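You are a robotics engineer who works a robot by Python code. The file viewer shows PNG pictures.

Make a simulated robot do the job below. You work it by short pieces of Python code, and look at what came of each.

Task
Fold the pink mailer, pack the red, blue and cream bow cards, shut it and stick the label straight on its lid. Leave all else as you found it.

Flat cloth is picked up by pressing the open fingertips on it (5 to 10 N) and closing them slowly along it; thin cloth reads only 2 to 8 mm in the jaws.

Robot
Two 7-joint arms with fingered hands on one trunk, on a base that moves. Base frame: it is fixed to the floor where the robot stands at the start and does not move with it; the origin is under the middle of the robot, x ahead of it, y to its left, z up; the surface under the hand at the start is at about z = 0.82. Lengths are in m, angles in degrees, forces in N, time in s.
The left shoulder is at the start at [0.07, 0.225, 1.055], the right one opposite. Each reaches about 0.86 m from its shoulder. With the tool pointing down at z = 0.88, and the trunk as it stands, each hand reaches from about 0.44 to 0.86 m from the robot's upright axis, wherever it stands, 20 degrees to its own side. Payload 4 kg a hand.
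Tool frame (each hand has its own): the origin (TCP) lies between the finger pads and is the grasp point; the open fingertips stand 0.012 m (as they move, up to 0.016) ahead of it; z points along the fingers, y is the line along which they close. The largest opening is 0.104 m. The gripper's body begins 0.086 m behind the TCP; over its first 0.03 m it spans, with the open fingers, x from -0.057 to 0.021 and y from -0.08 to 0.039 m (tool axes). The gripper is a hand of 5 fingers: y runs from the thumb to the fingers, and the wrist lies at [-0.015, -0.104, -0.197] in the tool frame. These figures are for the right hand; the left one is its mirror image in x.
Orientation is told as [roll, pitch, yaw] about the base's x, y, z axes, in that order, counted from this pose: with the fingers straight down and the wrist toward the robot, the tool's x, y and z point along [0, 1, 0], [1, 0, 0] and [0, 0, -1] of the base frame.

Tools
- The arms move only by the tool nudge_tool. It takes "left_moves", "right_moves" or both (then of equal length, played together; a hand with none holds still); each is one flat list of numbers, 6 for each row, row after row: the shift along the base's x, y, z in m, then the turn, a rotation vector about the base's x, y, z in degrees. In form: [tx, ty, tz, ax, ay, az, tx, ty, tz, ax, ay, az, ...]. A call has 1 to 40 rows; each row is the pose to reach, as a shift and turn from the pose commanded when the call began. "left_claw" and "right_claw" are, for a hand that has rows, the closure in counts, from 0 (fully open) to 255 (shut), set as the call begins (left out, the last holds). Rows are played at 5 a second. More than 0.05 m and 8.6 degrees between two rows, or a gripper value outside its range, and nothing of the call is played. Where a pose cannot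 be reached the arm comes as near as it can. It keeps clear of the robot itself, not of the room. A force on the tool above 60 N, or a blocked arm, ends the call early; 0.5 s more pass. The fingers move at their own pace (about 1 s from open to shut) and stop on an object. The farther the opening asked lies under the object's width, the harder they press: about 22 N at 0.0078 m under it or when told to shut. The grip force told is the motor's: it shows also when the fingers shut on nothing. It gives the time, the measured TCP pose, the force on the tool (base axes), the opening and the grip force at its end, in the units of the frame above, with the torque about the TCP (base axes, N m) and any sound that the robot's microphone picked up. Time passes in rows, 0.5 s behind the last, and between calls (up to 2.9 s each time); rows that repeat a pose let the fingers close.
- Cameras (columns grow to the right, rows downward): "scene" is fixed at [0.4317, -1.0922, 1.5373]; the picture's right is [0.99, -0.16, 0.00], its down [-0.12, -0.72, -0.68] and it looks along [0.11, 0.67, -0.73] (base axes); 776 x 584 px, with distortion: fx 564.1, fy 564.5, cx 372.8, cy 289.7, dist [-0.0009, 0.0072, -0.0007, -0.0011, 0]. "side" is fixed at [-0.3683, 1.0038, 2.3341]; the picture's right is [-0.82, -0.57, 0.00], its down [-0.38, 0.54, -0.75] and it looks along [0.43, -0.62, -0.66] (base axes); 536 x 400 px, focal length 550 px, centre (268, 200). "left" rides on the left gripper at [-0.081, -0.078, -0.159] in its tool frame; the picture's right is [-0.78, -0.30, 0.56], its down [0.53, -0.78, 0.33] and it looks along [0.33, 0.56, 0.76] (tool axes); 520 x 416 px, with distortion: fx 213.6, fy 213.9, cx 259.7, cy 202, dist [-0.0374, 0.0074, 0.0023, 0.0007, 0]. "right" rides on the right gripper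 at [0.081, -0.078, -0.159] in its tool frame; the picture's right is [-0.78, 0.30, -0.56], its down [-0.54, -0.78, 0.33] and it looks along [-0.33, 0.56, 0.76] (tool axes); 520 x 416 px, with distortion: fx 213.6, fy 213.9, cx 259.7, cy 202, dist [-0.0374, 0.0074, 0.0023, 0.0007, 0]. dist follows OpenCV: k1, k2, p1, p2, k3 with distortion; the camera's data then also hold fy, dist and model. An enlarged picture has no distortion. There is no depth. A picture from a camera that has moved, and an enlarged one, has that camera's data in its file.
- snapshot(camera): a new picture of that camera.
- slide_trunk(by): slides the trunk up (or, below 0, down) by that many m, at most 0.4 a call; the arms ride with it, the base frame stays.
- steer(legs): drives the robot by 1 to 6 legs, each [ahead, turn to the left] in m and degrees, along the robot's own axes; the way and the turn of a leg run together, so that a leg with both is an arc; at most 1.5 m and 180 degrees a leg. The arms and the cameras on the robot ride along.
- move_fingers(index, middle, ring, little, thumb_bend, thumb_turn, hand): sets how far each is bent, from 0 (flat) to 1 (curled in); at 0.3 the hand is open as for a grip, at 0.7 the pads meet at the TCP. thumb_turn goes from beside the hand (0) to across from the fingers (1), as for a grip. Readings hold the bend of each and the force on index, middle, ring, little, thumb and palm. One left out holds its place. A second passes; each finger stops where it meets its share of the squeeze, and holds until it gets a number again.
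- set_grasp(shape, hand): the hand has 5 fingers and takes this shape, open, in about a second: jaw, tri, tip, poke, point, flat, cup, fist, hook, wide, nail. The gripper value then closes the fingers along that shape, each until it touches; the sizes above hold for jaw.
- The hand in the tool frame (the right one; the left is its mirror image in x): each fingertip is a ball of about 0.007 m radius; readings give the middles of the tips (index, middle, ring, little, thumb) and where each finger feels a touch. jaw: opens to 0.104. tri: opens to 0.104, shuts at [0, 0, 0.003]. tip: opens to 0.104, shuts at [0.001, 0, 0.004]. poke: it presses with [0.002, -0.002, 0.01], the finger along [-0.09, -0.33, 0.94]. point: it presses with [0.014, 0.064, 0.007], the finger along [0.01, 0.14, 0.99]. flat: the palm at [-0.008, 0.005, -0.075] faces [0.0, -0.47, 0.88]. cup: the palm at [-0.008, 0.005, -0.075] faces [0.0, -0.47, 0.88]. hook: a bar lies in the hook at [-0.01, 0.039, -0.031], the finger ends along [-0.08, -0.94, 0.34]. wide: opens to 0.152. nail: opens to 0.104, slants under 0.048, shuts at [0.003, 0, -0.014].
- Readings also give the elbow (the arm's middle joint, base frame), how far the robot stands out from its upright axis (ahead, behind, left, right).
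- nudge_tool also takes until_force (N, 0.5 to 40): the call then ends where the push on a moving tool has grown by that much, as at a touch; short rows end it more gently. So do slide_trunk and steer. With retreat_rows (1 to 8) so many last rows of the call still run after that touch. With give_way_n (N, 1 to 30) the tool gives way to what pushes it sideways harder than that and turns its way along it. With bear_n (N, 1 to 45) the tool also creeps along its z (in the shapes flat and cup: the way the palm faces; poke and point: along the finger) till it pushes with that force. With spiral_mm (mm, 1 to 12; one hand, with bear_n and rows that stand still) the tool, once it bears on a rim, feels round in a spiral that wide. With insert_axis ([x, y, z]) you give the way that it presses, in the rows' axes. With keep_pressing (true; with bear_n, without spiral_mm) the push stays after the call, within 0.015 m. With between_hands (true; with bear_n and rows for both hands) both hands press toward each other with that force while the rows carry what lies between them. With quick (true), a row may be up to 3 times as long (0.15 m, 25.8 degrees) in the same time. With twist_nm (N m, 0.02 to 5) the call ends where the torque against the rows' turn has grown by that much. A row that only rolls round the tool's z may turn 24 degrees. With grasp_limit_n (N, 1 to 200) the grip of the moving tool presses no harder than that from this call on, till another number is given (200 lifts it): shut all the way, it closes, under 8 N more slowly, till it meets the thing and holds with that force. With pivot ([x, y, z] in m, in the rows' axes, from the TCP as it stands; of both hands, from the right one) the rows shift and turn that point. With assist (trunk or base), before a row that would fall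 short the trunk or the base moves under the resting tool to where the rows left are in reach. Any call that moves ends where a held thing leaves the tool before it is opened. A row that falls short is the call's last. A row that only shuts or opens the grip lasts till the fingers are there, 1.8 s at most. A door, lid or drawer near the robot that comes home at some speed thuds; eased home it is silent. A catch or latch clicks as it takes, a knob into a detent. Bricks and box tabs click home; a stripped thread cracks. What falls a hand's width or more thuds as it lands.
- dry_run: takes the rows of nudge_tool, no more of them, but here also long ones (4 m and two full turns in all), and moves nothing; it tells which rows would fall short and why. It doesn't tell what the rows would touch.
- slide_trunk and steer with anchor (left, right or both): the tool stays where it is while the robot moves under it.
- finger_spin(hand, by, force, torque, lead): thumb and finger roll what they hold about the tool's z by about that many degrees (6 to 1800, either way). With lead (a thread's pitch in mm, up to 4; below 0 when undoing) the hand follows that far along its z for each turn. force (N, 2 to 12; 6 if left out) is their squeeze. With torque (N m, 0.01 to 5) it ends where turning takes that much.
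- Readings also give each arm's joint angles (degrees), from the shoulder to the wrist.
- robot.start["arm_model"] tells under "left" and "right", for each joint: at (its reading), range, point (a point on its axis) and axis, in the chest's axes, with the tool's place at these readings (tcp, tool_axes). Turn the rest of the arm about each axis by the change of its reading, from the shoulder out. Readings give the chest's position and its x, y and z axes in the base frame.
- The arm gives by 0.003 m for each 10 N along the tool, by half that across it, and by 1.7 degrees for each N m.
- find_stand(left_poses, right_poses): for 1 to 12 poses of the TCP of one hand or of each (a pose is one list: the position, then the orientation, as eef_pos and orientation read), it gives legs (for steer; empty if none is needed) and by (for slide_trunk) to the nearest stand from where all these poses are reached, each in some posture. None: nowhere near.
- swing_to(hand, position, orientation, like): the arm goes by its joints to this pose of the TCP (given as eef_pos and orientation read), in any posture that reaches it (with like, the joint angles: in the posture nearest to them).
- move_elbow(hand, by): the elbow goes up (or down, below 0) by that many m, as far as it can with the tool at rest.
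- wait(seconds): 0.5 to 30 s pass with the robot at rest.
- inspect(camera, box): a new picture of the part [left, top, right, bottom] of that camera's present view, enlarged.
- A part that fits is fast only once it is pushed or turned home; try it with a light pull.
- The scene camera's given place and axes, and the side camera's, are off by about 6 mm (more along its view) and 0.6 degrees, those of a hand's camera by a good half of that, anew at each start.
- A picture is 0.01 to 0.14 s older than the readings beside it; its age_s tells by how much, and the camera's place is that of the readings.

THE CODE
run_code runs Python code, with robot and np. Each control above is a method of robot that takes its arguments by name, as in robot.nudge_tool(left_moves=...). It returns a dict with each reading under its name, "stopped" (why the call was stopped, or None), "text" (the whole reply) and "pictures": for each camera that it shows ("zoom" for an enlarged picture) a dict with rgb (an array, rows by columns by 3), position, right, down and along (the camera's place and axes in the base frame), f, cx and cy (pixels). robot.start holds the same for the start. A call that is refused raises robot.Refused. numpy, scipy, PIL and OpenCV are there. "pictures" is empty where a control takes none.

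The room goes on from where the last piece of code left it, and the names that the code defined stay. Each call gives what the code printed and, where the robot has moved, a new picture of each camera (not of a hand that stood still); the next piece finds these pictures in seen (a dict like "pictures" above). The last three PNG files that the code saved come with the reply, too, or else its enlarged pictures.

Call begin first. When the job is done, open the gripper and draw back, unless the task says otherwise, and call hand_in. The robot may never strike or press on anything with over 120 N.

Request:
begin()

```text
The code runs in /workdir/runs/start0.
t: 0.0
left_eef_pos: [0.6104, 0.0098, 1.0149]
left_orientation: [0.0, -0.1, 0.0]
left_wrist_force: [-1.0, 0.3, 0.5]
left_torque: [-0.01, -0.01, 0.0]
left_opening: 0.1037
left_grasp_force: 0.1
left_shape: jaw
left_bend: [0.3, 0.3, 0.3, 0.3, 0.3, 0.97]
left_finger forces: [0.0, 0.1, 0.1, 0.0, 0.0, 0.0]
left_fingertips: [[-0.0062, 0.0581, 0.0026], [0.0117, 0.0587, 0.0041], [0.0284, 0.0598, -0.0001], [0.0426, 0.0576, -0.0186], [0.0004, -0.0589, 0.0019]]
left_joint angles: [74.6, -2.2, -34.7, 83.3, 20.8, -115.1, 38.9]
left_elbow: [0.3928, 0.2033, 0.9858]
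right_eef_pos: [0.4376, -0.3042, 0.9993]
right_orientation: [0.0, -0.1, -0.1]
right_wrist_force: [0.4, -0.4, -0.3]
right_torque: [0.01, 0.0, 0.02]
right_opening: 0.1036
right_grasp_force: 0.0
right_shape: jaw
right_bend: [0.3, 0.3, 0.3, 0.3, 0.3, 0.97]
right_finger forces: [0.0, 0.0, 0.1, 0.0, 0.1, 0.0]
right_fingertips: [[0.0059, 0.0577, 0.002], [-0.0111, 0.0582, 0.0043], [-0.0276, 0.0588, 0.0009], [-0.0428, 0.0573, -0.0194], [-0.0005, -0.0602, 0.0014]]
right_joint angles: [65.7, 69.2, -29.7, 128.7, 76.0, -101.7, 47.5]
right_elbow: [0.1935, -0.5278, 1.0178]
trunk travel left (down, up): [-0.55, 0.39]
robot x, y, heading: [-0.0017, 0.0013, 0.2]
stands out: [0.687, 0.27, 0.308, 0.608]
chest position: [-0.0003, -0.0002, 1.0553]
chest axes: [[1.0, 0.0, -0.0002], [0.0, 1.0, 0.0002], [0.0002, -0.0002, 1.0]]
at 0 s; pictures: scene, right, left, side
```

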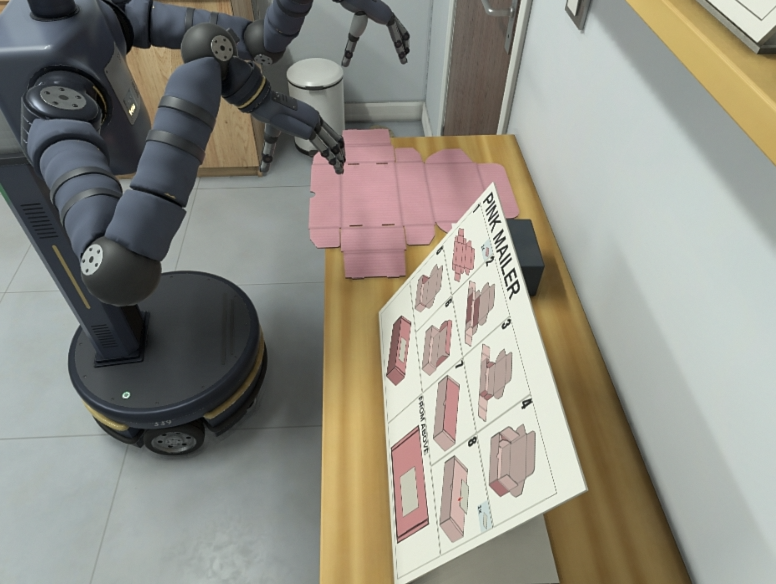

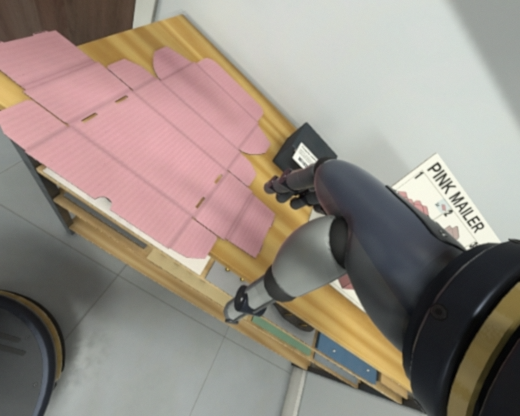

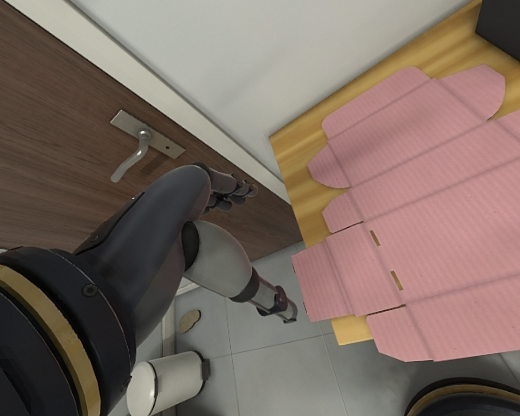

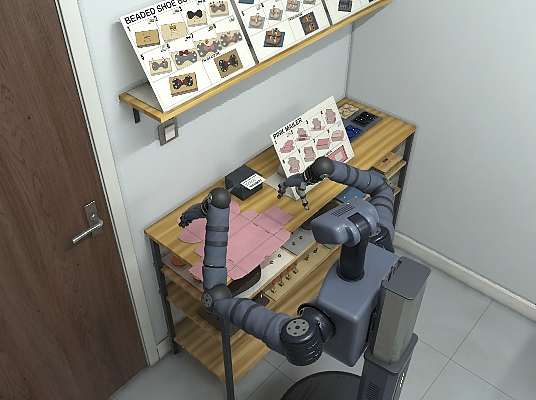

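```python
print(robot.start.keys())
for k,v in robot.start.items():
    if k not in ('pictures',): print(k, str(v)[:1500])
r=robot.inspect(camera='scene', box=[370,170,600,400])
r=robot.inspect(camera='scene', box=[370,360,600,584])
r=robot.inspect(camera='side', box=[255,85,375,200])
```

```text
dict_keys(['stopped', 'text', 't', 'left_eef_pos', 'left_orientation', 'left_wrist_force', 'left_torque', 'left_opening', 'left_grasp_force', 'left_shape', 'left_bend', 'left_finger forces', 'left_fingertips', 'left_joint angles', 'left_elbow', 'right_eef_pos', 'right_orientation', 'right_wrist_force', 'right_torque', 'right_opening', 'right_grasp_force', 'right_shape', 'right_bend', 'right_finger forces', 'right_fingertips', 'right_joint angles', 'right_elbow', 'trunk travel left (down, up)', 'robot x, y, heading', 'stands out', 'chest position', 'chest axes', 'pictures', 'arm_model'])
stopped None
text t: 0.0
left_eef_pos: [0.6104, 0.0098, 1.0149]
left_orientation: [0.0, -0.1, 0.0]
left_wrist_force: [-1.0, 0.3, 0.5]
left_torque: [-0.01, -0.01, 0.0]
left_opening: 0.1037
left_grasp_force: 0.1
left_shape: jaw
left_bend: [0.3, 0.3, 0.3, 0.3, 0.3, 0.97]
left_finger forces: [0.0, 0.1, 0.1, 0.0, 0.0, 0.0]
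left_fingertips: [[-0.0062, 0.0581, 0.0026], [0.0117, 0.0587, 0.0041], [0.0284, 0.0598, -0.0001], [0.0426, 0.0576, -0.0186], [0.0004, -0.0589, 0.0019]]
left_joint angles: [74.6, -2.2, -34.7, 83.3, 20.8, -115.1, 38.9]
left_elbow: [0.3928, 0.2033, 0.9858]
right_eef_pos: [0.4376, -0.3042, 0.9993]
right_orientation: [0.0, -0.1, -0.1]
right_wrist_force: [0.4, -0.4, -0.3]
right_torque: [0.01, 0.0, 0.02]
right_opening: 0.1036
right_grasp_force: 0.0
right_shape: jaw
right_bend: [0.3, 0.3, 0.3, 0.3, 0.3, 0.97]
right_finger forces: [0.0, 0.0, 0.1, 0.0, 0.1, 0.0]
right_fingertips: [[0.0059, 0.0577, 0.002], [-0.0111, 0.0582, 0.0043], [-0.0276, 0.0588, 0.0009], [-0.0428, 0.0573, -0.0194], [-0.0005, -0.0602, 0.0014]]
right_joint angles: [65.7, 69.2, -29.7, 128.7, 76.0, -101.7, 47.5]
right_elbow: [0.1935, -0.5278, 1.0178]
trunk travel left (down, up): [-0.55, 0.39]
robot x, y, heading: [-0.0017, 0.0013, 0.2]
stands out: [0.687, 0.27, 0.308, 0.608]
chest position: [-0.0003, -0.0002, 1.0553]
chest axes: [[1.0, 0.0, -0.0002], [0.0, 1.0, 0.0002], [0.0002, -0.0002, 1.0]]
t 0.0
left_eef_pos [0.6104, 0.0098, 1.0149]
left_orientation [0.0, -0.1, 0.0]
left_wrist_force [-1.0, 0.3, 0.5]
left_torque [-0.01, -0.01, 0.0]
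left_opening 0.1037
left_grasp_force 0.1
left_shape jaw
left_bend [0.3, 0.3, 0.3, 0.3, 0.3, 0.97]
left_finger forces [0.0, 0.1, 0.1, 0.0, 0.0, 0.0]
left_fingertips [[-0.0062, 0.0581, 0.0026], [0.0117, 0.0587, 0.0041], [0.0284, 0.0598, -0.0001], [0.0426, 0.0576, -0.0186], [0.0004, -0.0589, 0.0019]]
left_joint angles [74.6, -2.2, -34.7, 83.3, 20.8, -115.1, 38.9]
left_elbow [0.3928, 0.2033, 0.9858]
right_eef_pos [0.4376, -0.3042, 0.9993]
right_orientation [0.0, -0.1, -0.1]
right_wrist_force [0.4, -0.4, -0.3]
right_torque [0.01, 0.0, 0.02]
right_opening 0.1036
right_grasp_force 0.0
right_shape jaw
right_bend [0.3, 0.3, 0.3, 0.3, 0.3, 0.97]
right_finger forces [0.0, 0.0, 0.1, 0.0, 0.1, 0.0]
right_fingertips [[0.0059, 0.0577, 0.002], [-0.0111, 0.0582, 0.0043], [-0.0276, 0.0588, 0.0009], [-0.0428, 0.0573, -0.0194], [-0.0005, -0.0602, 0.0014]]
right_joint angles [65.7, 69.2, -29.7, 128.7, 76.0, -101.7, 47.5]
right_elbow [0.1935, -0.5278, 1.0178]
trunk travel left (down, up) [-0.55, 0.39]
robot x, y, heading [-0.0017, 0.0013, 0.2]
stands out [0.687, 0.27, 0.308, 0.608]
chest position [-0.0003, -0.0002, 1.0553]
chest axes [[1.0, 0.0, -0.0002], [0.0, 1.0, 0.0002], [0.0002, -0.0002, 1.0]]
arm_model {'left': {'at': [74.62, -2.19, -34.67, 83.33, 20.85, -115.08, 38.93], 'range': [[-66.0, 170.0], [-23.0, 147.0], [-147.0, 147.0], [2.0, 144.0], [-164.0, 164.0], [-115.0, 115.0], [-172.0, 172.0]], 'point': [[0.0698, 0.1552, 0.0001], [0.0698, 0.2252, 0.0], [0.1652, 0.2214, -0.0262], [0.3917, 0.2012, -0.0714], [0.4409, 0.1453, -0.0028], [0.5058, 0.0254, 0.1579], [0.5389, 0.0254, 0.114]], 'axis': [[0.0, -1.0, 0.0002], [0.2651, 0.0002, 0.9642], [-0.9635, 0.0382, 0.2649], [-0.1811, -0.8219, -0.5401], [-0.3076, 0.5689, -0.7627], [-0.5017, -0.7781, -0.3781], [-0.602, 0.0001, 0.7985]], 'slides': [False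, False, False, False, False, False, False], 'tcp': [0.6102, 0.0104, -0.0393], 'tool_axes': [[-0.0001, 1.0, -0.0002], [1.0, 0.0001, 0.0002], [0.0002, -0.0002, -1.0]]}, 'right': {'at': [65.66, 69.23, -29.71, 128.71, 76.02, -101.69, 47.55], 'range': [[-66.0, 170.0], [-23.0, 147.0], [-147.0, 147.0], [2.0, 144.0], [-164.0, 164.0], [-115.0, 115.0], [-172.0, 172.0]], 'point': [[0.0698, -0.1548, 0.0001], [0.0698, -0.2248, 0.0001], [0.1018, -0.3174, -0.0143], [0.192, -0.5299, -0.036], [0.2472, -0.4706, 0.0247], [0.3329, -0.3185, 0.1427], [0.366, -0.3185, 0.0988]], 'axis': [[0.0, -1.0, 0.0002], [-0.4121, -0.0001, -0.9112], [0.3231, -0.935, -0.146], [-0.5357, -0.3079, 0.7863], [0.4068, 0.7219, 0.5598], [0.5887, -0.6757, 0.4437], [0.6016, -0.0003, -0.7988]], 'slides': [False, False, False, False, False, False, False], 'tcp': [0.4373, -0.3035, -0.0546], 'tool_axes': [[0.001, 1.0, 0.0003], [1.0, -0.00
at 0 s; pictures: 002_zoom.png, 003_zoom.png, 004_zoom.png
```

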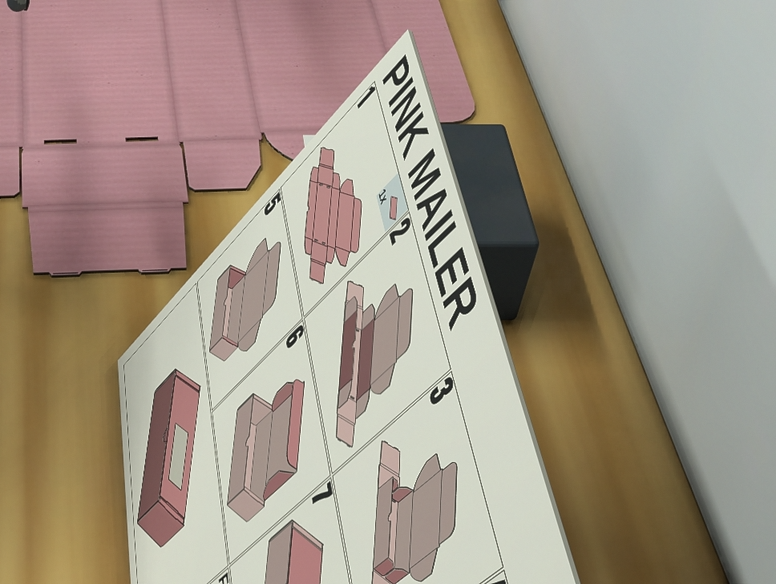

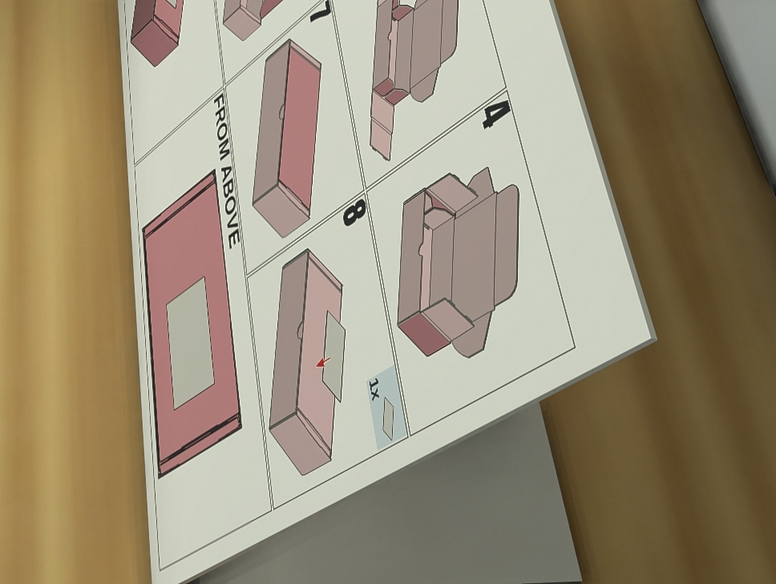

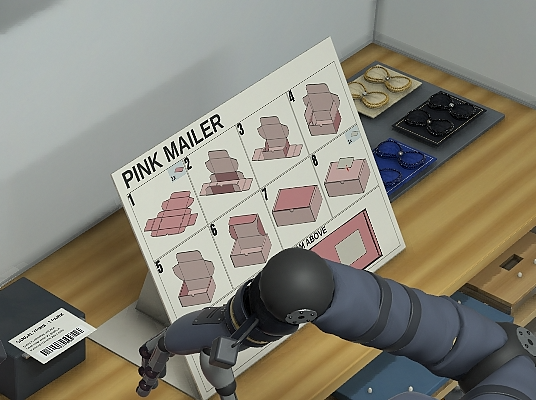

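```python
import cv2, os
from PIL import Image
print(os.getcwd(), os.listdir('.'))
def save(name, a):
    Image.fromarray(np.ascontiguousarray(a).astype(np.uint8)).save(name)
# rectify the board from the scene camera
src=np.float32([[493,183],[587,490],[396,584],[378,313]])
dst=np.float32([[0,0],[1800,0],[1800,1300],[0,1300]])
Hb=cv2.getPerspectiveTransform(src,dst)
s0=robot.start['pictures']['scene']
print({k:v for k,v in s0.items() if k!='rgb'})
def K(p): return np.array([[p['f'],0,p['cx']],[0,p.get('fy',p['f']),p['cy']],[0,0,1]])
def Rm(p): return np.array([p['right'],p['down'],p['along']])
out=np.zeros((1300,1800,3),np.uint8)
for x0 in (370,440,510):
  for y0 in (175,255,335,415,490):
    z=robot.inspect(camera='scene', box=[x0,y0,x0+125,y0+94])['pictures']['zoom']
    H=Hb@K(s0)@Rm(s0)@np.linalg.inv(Rm(z))@np.linalg.inv(K(z))
    w=cv2.warpPerspective(z['rgb'],H,(1800,1300),flags=cv2.INTER_CUBIC)
    m=cv2.erode(cv2.warpPerspective(np.full(z['rgb'].shape[:2],255,np.uint8),H,(1800,1300)),np.ones((9,9)))>250
    out[m]=w[m]
print({k:v for k,v in z.items() if k!='rgb'})
save('board.png',out)
z=robot.inspect(camera='side', box=[320,90,410,157])['pictures']['zoom']
save('cards.png',z['rgb'])
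z=robot.inspect(camera='side', box=[160,155,310,290])['pictures']['zoom']
save('mailer.png',z['rgb'])
```

```text
/workdir/runs/start0 ['now.json', '.link', '.new', '.mark', '.shown', 'printed.txt', 'pics']
{'position': array([ 0.4317, -1.0922,  1.5373]), 'right': array([ 0.9868, -0.1622,  0.    ]), 'down': array([-0.1183, -0.7202, -0.6836]), 'along': array([ 0.1108,  0.6745, -0.7299]), 'f': 564.1, 'cx': 372.8, 'cy': 289.7, 'fy': 564.5, 'dist': array([-0.0009,  0.0072, -0.0007, -0.0011,  0.    ]), 'model': 'radial', 'age_s': 0.038}
{'position': array([ 0.4317, -1.0922,  1.5373]), 'right': array([ 0.9868, -0.1622,  0.    ]), 'down': array([-0.1183, -0.7202, -0.6836]), 'along': array([ 0.1108,  0.6745, -0.7299]), 'f': 3495.6, 'cx': -851.7, 'cy': -1241.7, 'age_s': 0.038}
at 0 s; pictures: board.png, cards.png, mailer.png
```

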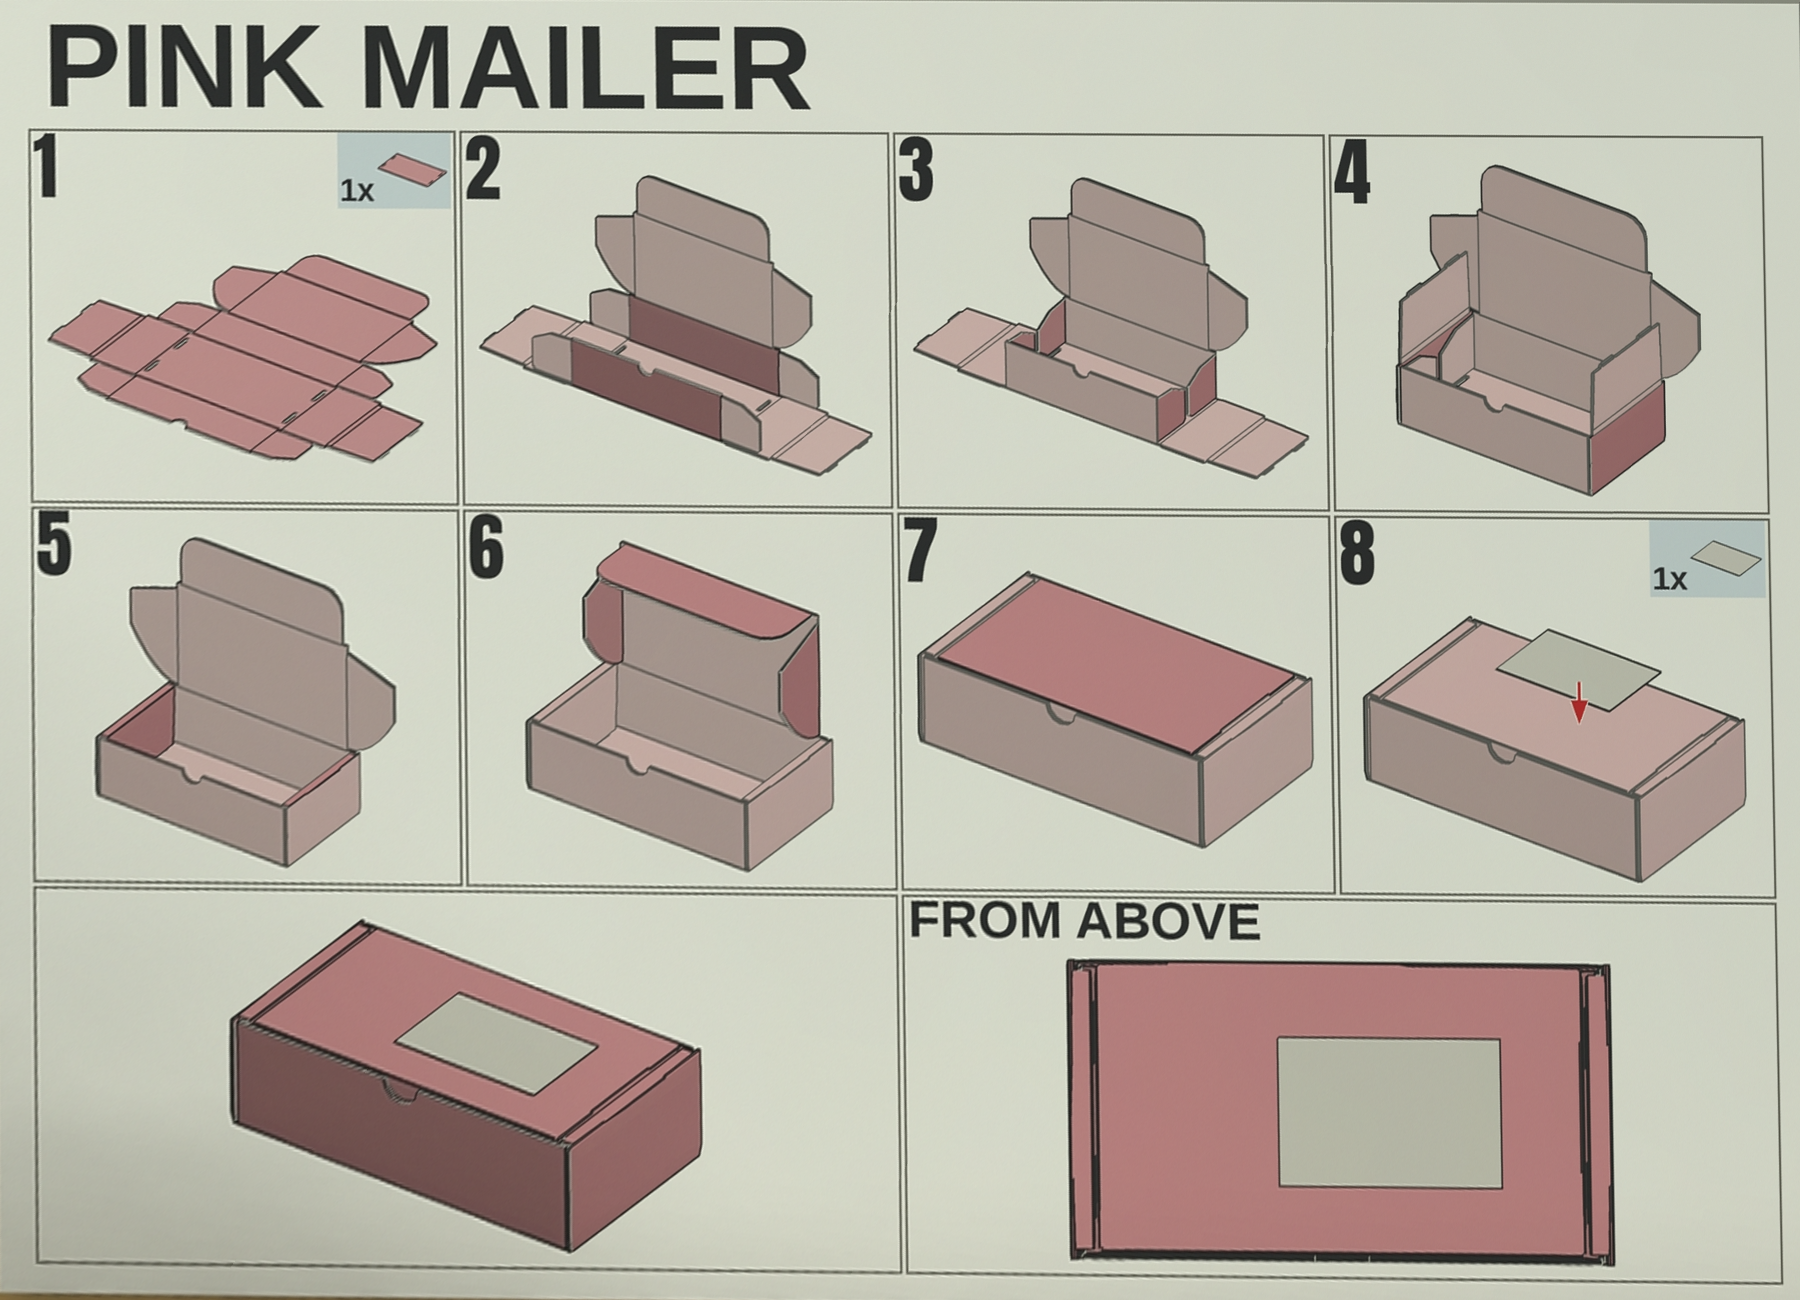

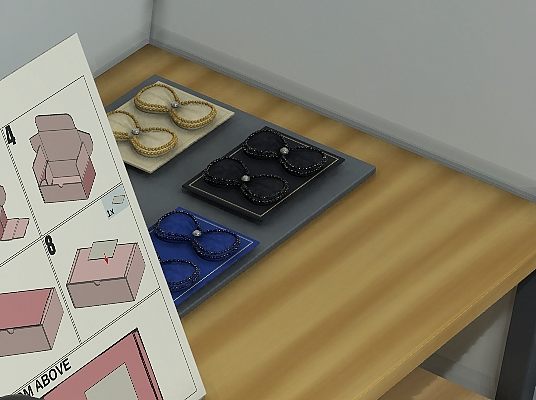

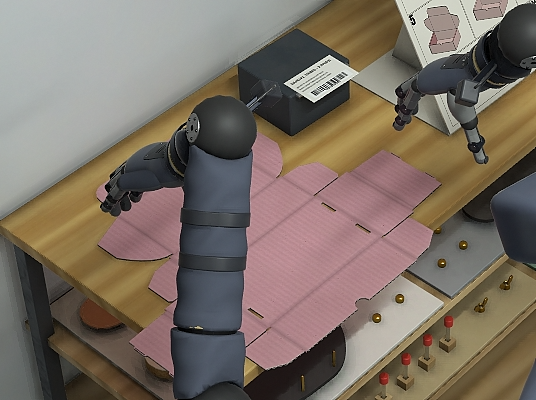

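```python
from scipy.spatial.transform import Rotation as Rot
def dist(p): 
    d=p.get('dist',None)
    return np.zeros(5) if d is None else np.array(d,float)
def Ro(p):
    U,S,Vt=np.linalg.svd(Rm(p)); return U@Vt
def proj(p,P):
    P=np.asarray(P,float).reshape(-1,3)
    c=(P-np.array(p['position']))@Ro(p).T
    x=c[:,0]/c[:,2]; y=c[:,1]/c[:,2]
    k1,k2,p1,p2,k3=dist(p); r2=x*x+y*y
    f=1+k1*r2+k2*r2**2+k3*r2**3
    xd=x*f+2*p1*x*y+p2*(r2+2*x*x); yd=y*f+p1*(r2+2*y*y)+2*p2*x*y
    uv=np.stack([p['f']*xd+p['cx'],p.get('fy',p['f'])*yd+p['cy']],1)
    uv[(c[:,2]<=0.005)|(r2>4)]=-1e4
    return uv
def ray(p,uv):
    uv=np.asarray(uv,float).reshape(-1,1,2)
    n=cv2.undistortPoints(uv,K(p),dist(p)).reshape(-1,2)
    d=np.c_[n,np.ones(len(n))]@Ro(p)
    return d/np.linalg.norm(d,axis=1,keepdims=True)
def onz(p,uv,z):
    d=ray(p,uv); o=np.array(p['position'])
    return o+d*((z-o[2])/d[:,2])[:,None]
def onplane(p,uv,P0,n):
    d=ray(p,uv); o=np.array(p['position']); n=np.array(n,float)
    return o+d*(((np.array(P0)-o)@n)/(d@n))[:,None]
def tri(obs):
    A=np.zeros((3,3)); b=np.zeros(3)
    for p,uv in obs:
        d=ray(p,uv)[0]; M=np.eye(3)-np.outer(d,d); A+=M; b+=M@np.array(p['position'])
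    X=np.linalg.solve(A,b)
    res=[float(np.linalg.norm((np.eye(3)-np.outer(ray(p,uv)[0],ray(p,uv)[0]))@(X-np.array(p['position'])))) for p,uv in obs]
    return X,np.round(res,4)
def ortho(p,z,x0,x1,y0,y1,s=2000,grid=0.05):
    # picture: up = +x, right = -y
    W=int((y1-y0)*s); H=int((x1-x0)*s)
    u,v=np.meshgrid(np.arange(W),np.arange(H))
    P=np.stack([x1-v/s,y1-u/s,np.full(u.shape,z)],-1).reshape(-1,3)
    uv=proj(p,P).astype(np.float32).reshape(H,W,2)
    im=cv2.remap(p['rgb'],uv[...,0],uv[...,1],cv2.INTER_CUBIC)
    if grid:
        for x in np.arange(np.ceil(x0/grid)*grid,x1,grid):
            v=int(round((x1-x)*s)); 
            for y in np.arange(np.ceil(y0/grid)*grid,y1,grid):
                u=int(round((y1-y)*s)); cv2.drawMarker(im,(u,v),(0,255,255),cv2.MARKER_CROSS,7,1)
            cv2.putText(im,'%.2f'%x,(0,v),0,0.45,(255,255,0),1)
        for y in np.arange(np.ceil(y0/grid)*grid,y1,grid):
            u=int(round((y1-y)*s)); cv2.putText(im,'%.2f'%y,(u-15,12),0,0.45,(255,255,0),1)
    return im
zs=robot.inspect(camera='scene', box=[295,115,535,295])['pictures']['zoom']
save('o1.png',ortho(zs,0.822,0.35,0.90,-0.45,0.25))
zr=robot.inspect(camera='right', box=[0,0,350,280])['pictures']['zoom']
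save('o2.png',ortho(zr,0.822,0.35,0.90,-0.45,0.25))
zl=robot.inspect(camera='left', box=[170,40,520,380])['pictures']['zoom']
save('o3.png',ortho(zl,0.822,0.35,0.90,-0.45,0.25))
```

```text
at 0 s; pictures: o1.png, o2.png, o3.png
```

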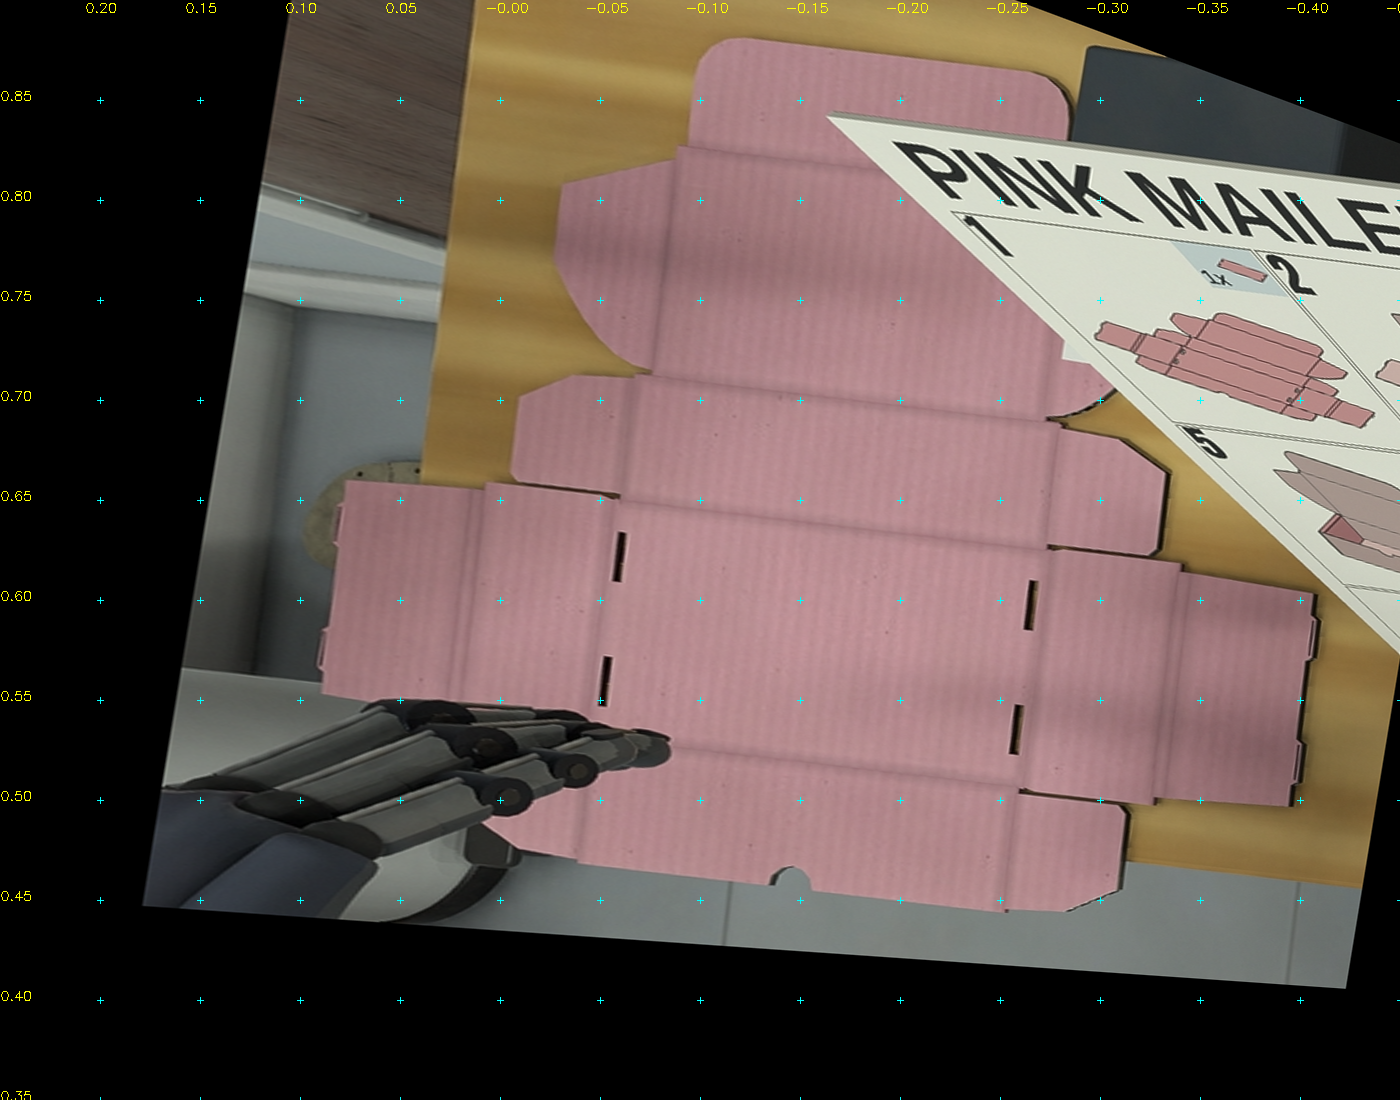

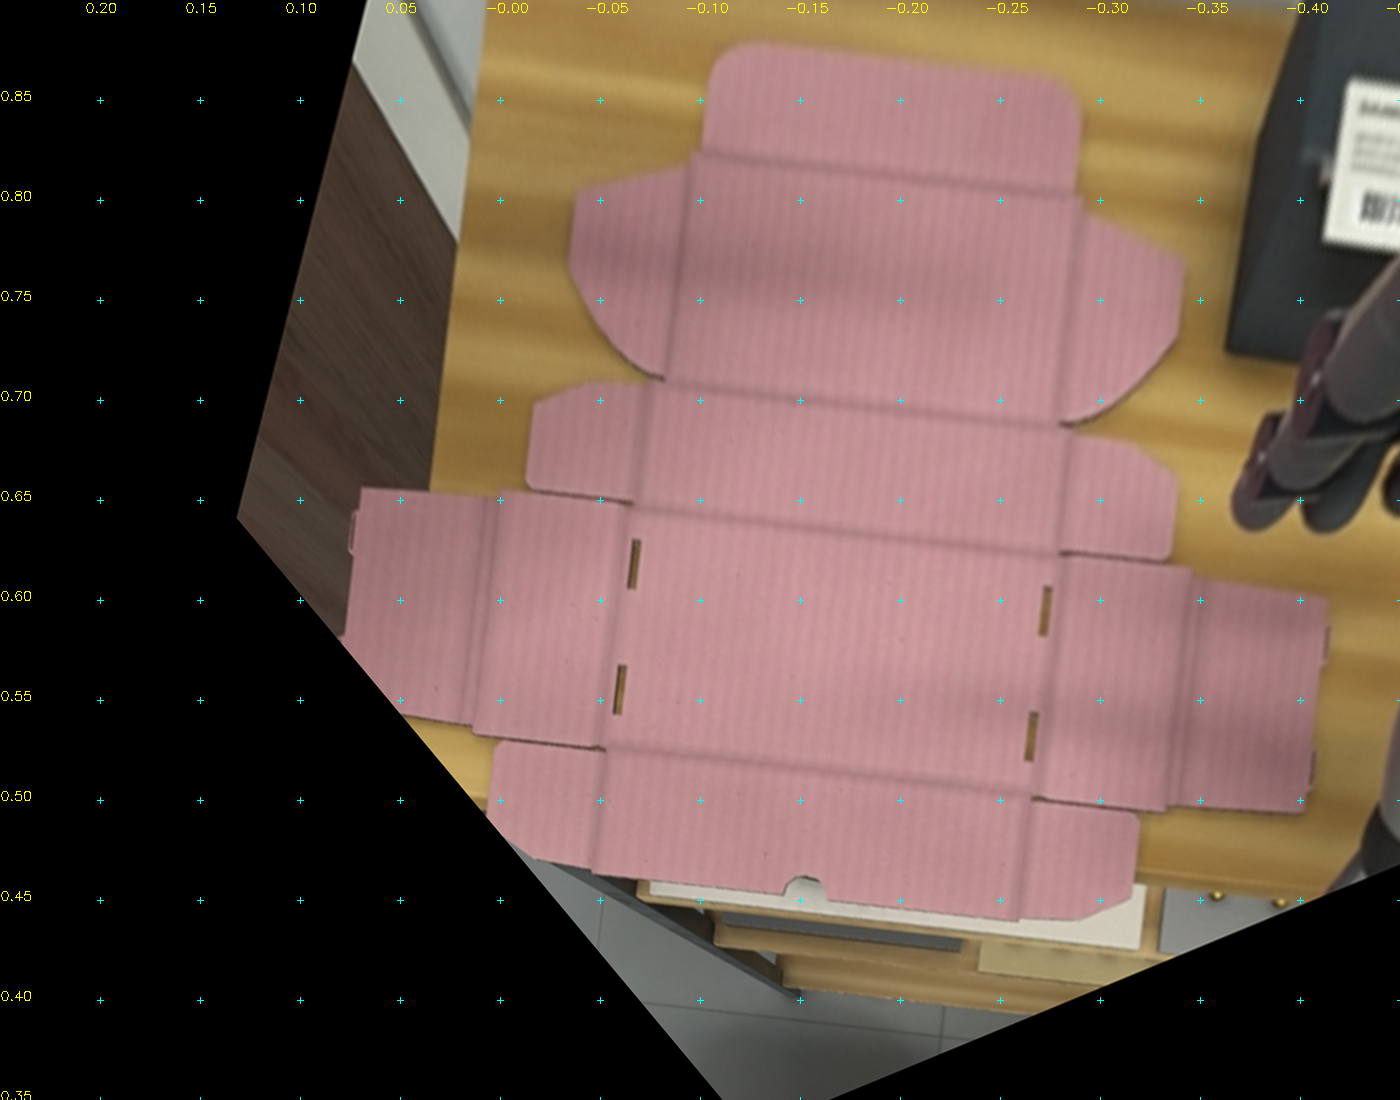

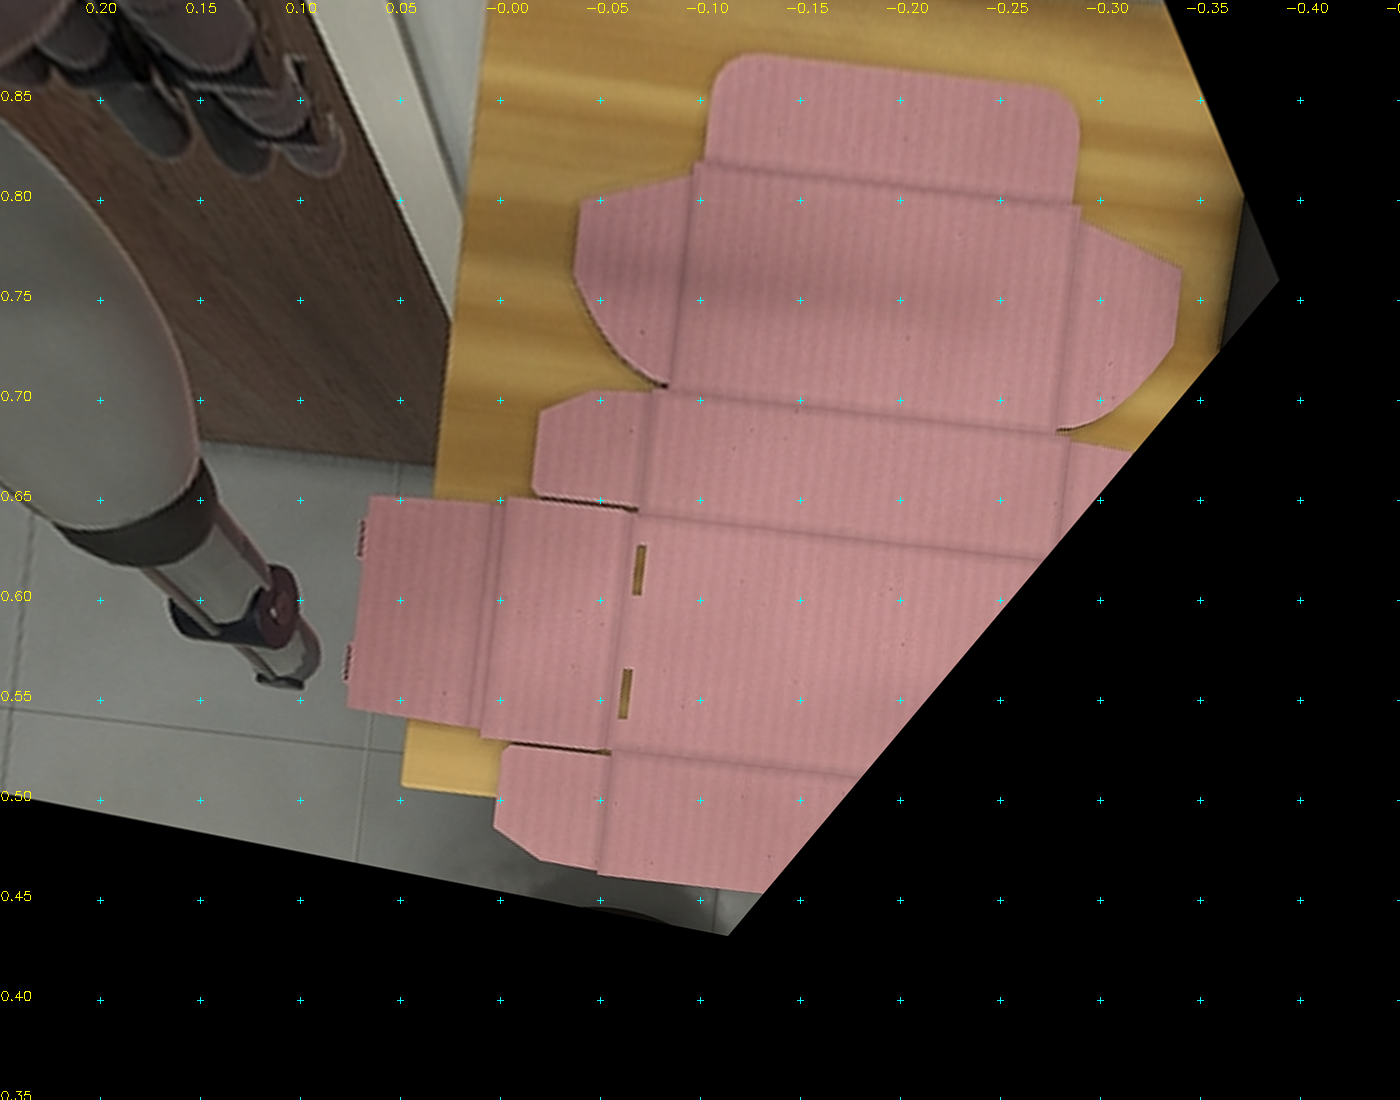

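```python
import time
R0=np.array([[0,1,0],[1,0,0],[0,0,-1.]])
def o2R(o): return Rot.from_euler('xyz',o,degrees=True).as_matrix()@R0
def R2o(R): return Rot.from_matrix(R@R0.T).as_euler('xyz',degrees=True)
S={'r':robot.start}
def upd(r): 
    if 'left_eef_pos' in r: S['r']=r
    return r
def pose(h): r=S['r']; return np.array(r[h+'_eef_pos'],float),o2R(r[h+'_orientation'])
def tips(h): p,R=pose(h); return p+np.array(S['r'][h+'_fingertips'])@R.T
p,R=pose('right'); print(p+R@np.array([0.081,-0.078,-0.159]), robot.start['pictures']['right']['position'])
t0=time.time()
FT={}
for b in [0,0.15,0.3,0.45,0.6]:
    r=upd(robot.move_fingers(index=b,middle=b,ring=b,little=b,thumb_bend=b,thumb_turn=1,hand='right'))
    print(b,r['right_bend'],r['right_fingertips']); FT[b]=r['right_fingertips']
for b in [0.7,0.85,1.0]:
    r=upd(robot.move_fingers(index=b,middle=b,ring=b,little=b,thumb_bend=0,thumb_turn=1,hand='right'))
    print(b,r['right_bend'],r['right_fingertips']); FT[b]=r['right_fingertips']
r=upd(robot.move_fingers(index=0,middle=0,ring=0,little=0,thumb_bend=0,thumb_turn=1,hand='right'))
TH={}
for tt in [1,0.5,0]:
  for b in [0,0.3,0.7,0.85,1.0]:
    r=upd(robot.move_fingers(thumb_bend=b,thumb_turn=tt,hand='right'))
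    print(tt,b,r['right_bend'],r['right_fingertips'][4]); TH[(tt,b)]=r['right_fingertips'][4]
print(time.time()-t0)
print(r['text'])
```

```text
[ 0.3594641  -0.2230635   1.15816362] [ 0.3585 -0.2227  1.1587]
0 [0.23, 0.07, 0.01, 0.19, 0.03, 0.95] [[0.0089, 0.0669, -0.0015], [-0.0109, 0.0972, -0.0123], [-0.0327, 0.0977, -0.0228], [-0.0491, 0.0642, -0.0235], [0.002, -0.0773, -0.0074]]
0.15 [0.15, 0.15, 0.15, 0.16, 0.21, 0.96] [[0.0093, 0.0784, -0.0083], [-0.0111, 0.0857, -0.0033], [-0.0304, 0.0799, -0.0091], [-0.0483, 0.0668, -0.0263], [0.001, -0.0704, -0.0026]]
0.3 [0.3, 0.3, 0.3, 0.3, 0.32, 0.97] [[0.0057, 0.059, 0.0035], [-0.0114, 0.0597, 0.0042], [-0.0279, 0.0607, 0.0001], [-0.0434, 0.0568, -0.019], [0.0002, -0.0602, 0.0014]]
0.45 [0.32, 0.45, 0.45, 0.45, 0.41, 0.99] [[0.0061, 0.054, 0.0041], [-0.0107, 0.0405, 0.0043], [-0.027, 0.0409, -0.0003], [-0.0435, 0.0412, -0.0122], [-0.0012, -0.044, 0.0023]]
0.6 [0.52, 0.6, 0.6, 0.52, 0.6, 1.0] [[0.0054, 0.0265, 0.0074], [-0.0108, 0.0209, 0.0042], [-0.0269, 0.0212, 0.0009], [-0.0445, 0.0304, -0.0089], [0.0, -0.0219, 0.0028]]
0.7 [0.69, 0.7, 0.7, 0.7, 0.06, 0.94] [[0.0062, 0.0071, 0.0038], [-0.0116, 0.0067, 0.0048], [-0.0268, 0.0074, 0.0002], [-0.0427, 0.0092, -0.0118], [0.0035, -0.0761, -0.006]]
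0.85 [0.76, 0.8, 0.8, 0.79, 0.02, 0.94] [[0.0052, -0.0069, -0.0061], [-0.0103, -0.0126, -0.0135], [-0.0254, -0.0137, -0.0161], [-0.0354, -0.0088, -0.0248], [0.002, -0.078, -0.007]]
1.0 [0.83, 0.9, 0.9, 0.88, 0.02, 0.94] [[0.0041, -0.0168, -0.0218], [-0.0096, -0.0199, -0.0389], [-0.0233, -0.0237, -0.0419], [-0.0332, -0.02, -0.0437], [0.002, -0.078, -0.007]]
1 0 [0.24, 0.35, 0.38, 0.43, 0.02, 0.94] [0.002, -0.078, -0.007]
1 0.3 [0.0, 0.1, 0.06, 0.0, 0.32, 1.0] [0.0001, -0.0593, 0.0011]
1 0.7 [0.0, 0.01, 0.01, 0.0, 0.32, 1.0] [-0.0019, -0.0187, 0.0063]
1 0.85 [0.0, 0.0, 0.01, 0.0, 0.2, 0.99] [0.0, -0.0057, 0.0039]
1 1.0 [0.0, 0.0, 0.01, 0.0, 1.0, 0.72] [0.0103, 0.0311, -0.0214]
0.5 0 [0.0, 0.0, 0.01, 0.0, 0.32, 0.44] [0.0645, -0.0415, -0.0133]
0.5 0.3 [0.0, 0.0, 0.01, 0.0, 0.31, 0.5] [0.0721, -0.0561, -0.022]
0.5 0.7 [0.0, 0.0, 0.01, 0.0, 0.32, 0.5] [0.0646, -0.022, -0.0107]
0.5 0.85 [0.0, 0.0, 0.01, 0.0, 0.85, 0.32] [0.0528, 0.0121, -0.0181]
0.5 1.0 [0.0, 0.0, 0.01, 0.0, 1.0, 0.27] [0.0361, 0.0369, -0.0397]
0 0 [0.0, 0.0, 0.01, 0.0, 0.33, 0.05] [0.1069, -0.0181, -0.0747]
0 0.3 [0.0, 0.0, 0.01, 0.0, 0.28, 0.01] [0.1078, -0.0296, -0.0798]
0 0.7 [0.0, 0.0, 0.01, 0.0, 0.77, 0.15] [0.0939, 0.0131, -0.0607]
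0 0.85 [0.0, 0.0, 0.01, 0.0, 0.88, 0.21] [0.0753, 0.0288, -0.0545]
0 1.0 [0.0, 0.0, 0.01, 0.0, 1.0, 0.05] [0.0462, 0.0423, -0.0486]
19.47416090965271
t: 30.2
left_eef_pos: [0.6104, 0.0098, 1.0149]
left_orientation: [0.0, -0.1, 0.0]
left_wrist_force: [0.2, 0.1, 0.1]
left_mean force: [0.16, 0.06, 0.07]
left_torque: [-0.01, 0.02, -0.01]
left_opening: 0.1037
left_grasp_force: 0.0
left_shape: jaw
left_bend: [0.3, 0.3, 0.3, 0.3, 0.3, 0.97]
left_finger forces: [0.1, 0.0, 0.0, 0.0, 0.1, 0.0]
left_fingertips: [[-0.0062, 0.0581, 0.0026], [0.0117, 0.0587, 0.0041], [0.0284, 0.0598, -0.0001], [0.0426, 0.0576, -0.0186], [0.0004, -0.0589, 0.0019]]
left_joint angles: [74.6, -2.2, -34.7, 83.3, 20.8, -115.1, 38.9]
left_elbow: [0.3928, 0.2033, 0.9858]
right_eef_pos: [0.4376, -0.3042, 0.9993]
right_orientation: [0.0, -0.1, -0.1]
right_wrist_force: [0.4, 0.5, 0.5]
right_mean force: [0.26, 0.14, -0.07]
right_torque: [0.04, 0.0, -0.02]
right_opening: 0.054
right_grasp_force: 0.0
right_shape: fingers
right_bend: [0.0, 0.0, 0.01, 0.0, 1.0, 0.05]
right_finger forces: [0.0, 0.0, 0.1, 0.0, 0.1, 0.0]
right_fingertips: [[0.0116, 0.0956, -0.025], [-0.0106, 0.106, -0.0199], [-0.0322, 0.0971, -0.024], [-0.0528, 0.0759, -0.0357], [0.0462, 0.0423, -0.0486]]
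right_joint angles: [65.7, 69.2, -29.7, 128.7, 76.0, -101.7, 47.5]
right_elbow: [0.1935, -0.5278, 1.0178]
trunk travel left (down, up): [-0.55, 0.39]
robot x, y, heading: [-0.0017, 0.0013, 0.2]
stands out: [0.687, 0.27, 0.308, 0.608]
chest position: [-0.0003, -0.0002, 1.0553]
chest axes: [[1.0, 0.0, -0.0002], [0.0, 1.0, 0.0002], [0.0002, -0.0002, 1.0]]
at 30 s; pictures: scene, right, side
```

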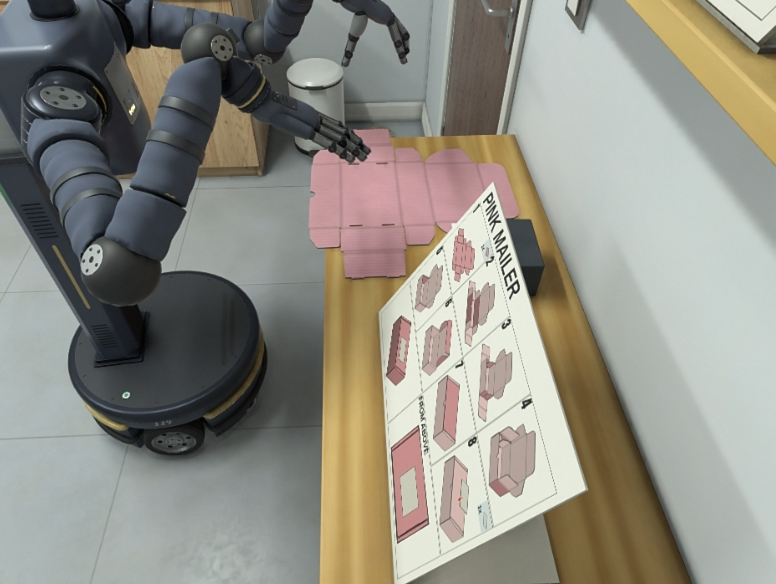

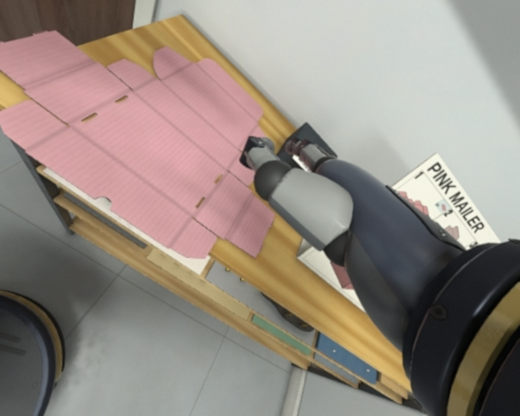

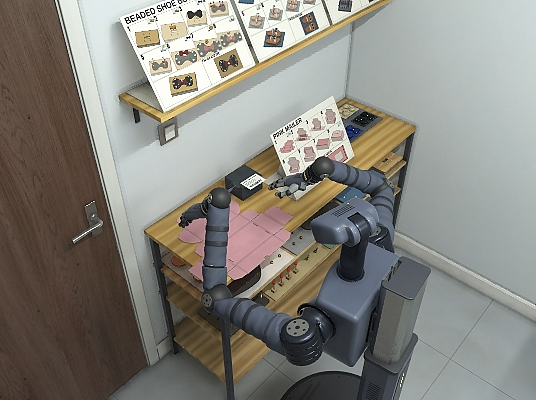

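```python
def zoom(cam,box): return robot.inspect(camera=cam,box=[int(b) for b in box])['pictures']['zoom']
def snap(cam): return robot.snapshot(camera=cam)['pictures'][cam]
CAM0={'scene':robot.start['pictures']['scene'],'side':robot.start['pictures']['side']}
def zat(cam,P,w=0.3):
    p=CAM0[cam] if cam in CAM0 else snap(cam)
    uv=proj(p,P)[0]; d=(np.array(P)-p['position'])@Ro(p)[2]
    H,W=p['rgb'].shape[:2]
    hw=min(max(p['f']*w/d/2,W/14),W/2); hh=hw*H/W
    u=np.clip(uv[0],hw,W-hw); v=np.clip(uv[1],hh,H-hh)
    return zoom(cam,[u-hw,v-hh,u+hw,v+hh])
def tile(ims,n=2,w=776):
    ims=[i['rgb'] if isinstance(i,dict) else i for i in ims]
    ims=[cv2.resize(i,(w,int(i.shape[0]*w/i.shape[1])),interpolation=cv2.INTER_CUBIC) for i in ims]
    h=max(i.shape[0] for i in ims)
    rows=(len(ims)+n-1)//n
    out=np.zeros((rows*h,n*w,3),np.uint8)
    for k,i in enumerate(ims): out[(k//n)*h:(k//n)*h+i.shape[0],(k%n)*w:(k%n+1)*w]=i
    return out
ims=[]; SH={}
for sh in ['point','poke','flat','hook','nail','jaw']:
    r=upd(robot.set_grasp(shape=sh,hand='right')); r=upd(robot.wait(seconds=1.0))
    print(sh,r['right_bend'],r['right_fingertips']); SH[sh]=np.array(r['right_fingertips'])
    p,R=pose('right'); ims.append(zat('scene',p+[0,0,0.06],0.33))
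save('a.png',tile(ims,3,600))
```

```text
point [0.29, 1.0, 1.0, 1.0, 0.99, 0.87] [[0.0143, 0.0628, -0.0001], [-0.0094, -0.0074, -0.0569], [-0.0251, -0.0103, -0.0622], [-0.0371, -0.0104, -0.0666], [0.0178, 0.0308, -0.0267]]
poke [0.71, 0.93, 0.95, 0.96, 1.0, 1.0] [[0.0025, -0.0001, 0.0029], [-0.0084, -0.0037, -0.0468], [-0.0251, -0.007, -0.0552], [-0.0365, -0.0089, -0.062], [0.006, -0.0036, -0.0406]]
flat [0.0, 0.01, 0.0, 0.0, 0.32, 0.0] [[0.0116, 0.0966, -0.0247], [-0.0101, 0.106, -0.0184], [-0.0338, 0.0983, -0.0235], [-0.0546, 0.0767, -0.036], [0.0409, 0.0564, -0.0463]]
hook [0.59, 0.53, 0.58, 0.67, 0.78, 0.13] [[0.008, 0.0331, -0.0156], [-0.0098, 0.0368, -0.01], [-0.0285, 0.0308, -0.0161], [-0.0464, 0.0221, -0.0299], [0.05, 0.0478, -0.0423]]
nail [0.31, 0.93, 0.95, 0.96, 0.34, 0.97] [[0.0001, 0.0578, 0.0018], [-0.0088, -0.0042, -0.0477], [-0.0252, -0.0073, -0.0552], [-0.0368, -0.0082, -0.0602], [-0.0001, -0.0596, 0.0007]]
jaw [0.31, 0.3, 0.3, 0.34, 0.34, 0.97] [[0.0068, 0.0596, 0.0017], [-0.0111, 0.0591, 0.0034], [-0.0268, 0.0601, 0.0003], [-0.0422, 0.0543, -0.0175], [-0.0001, -0.0596, 0.0007]]
at 44 s; pictures: scene, right, side, a.png
```

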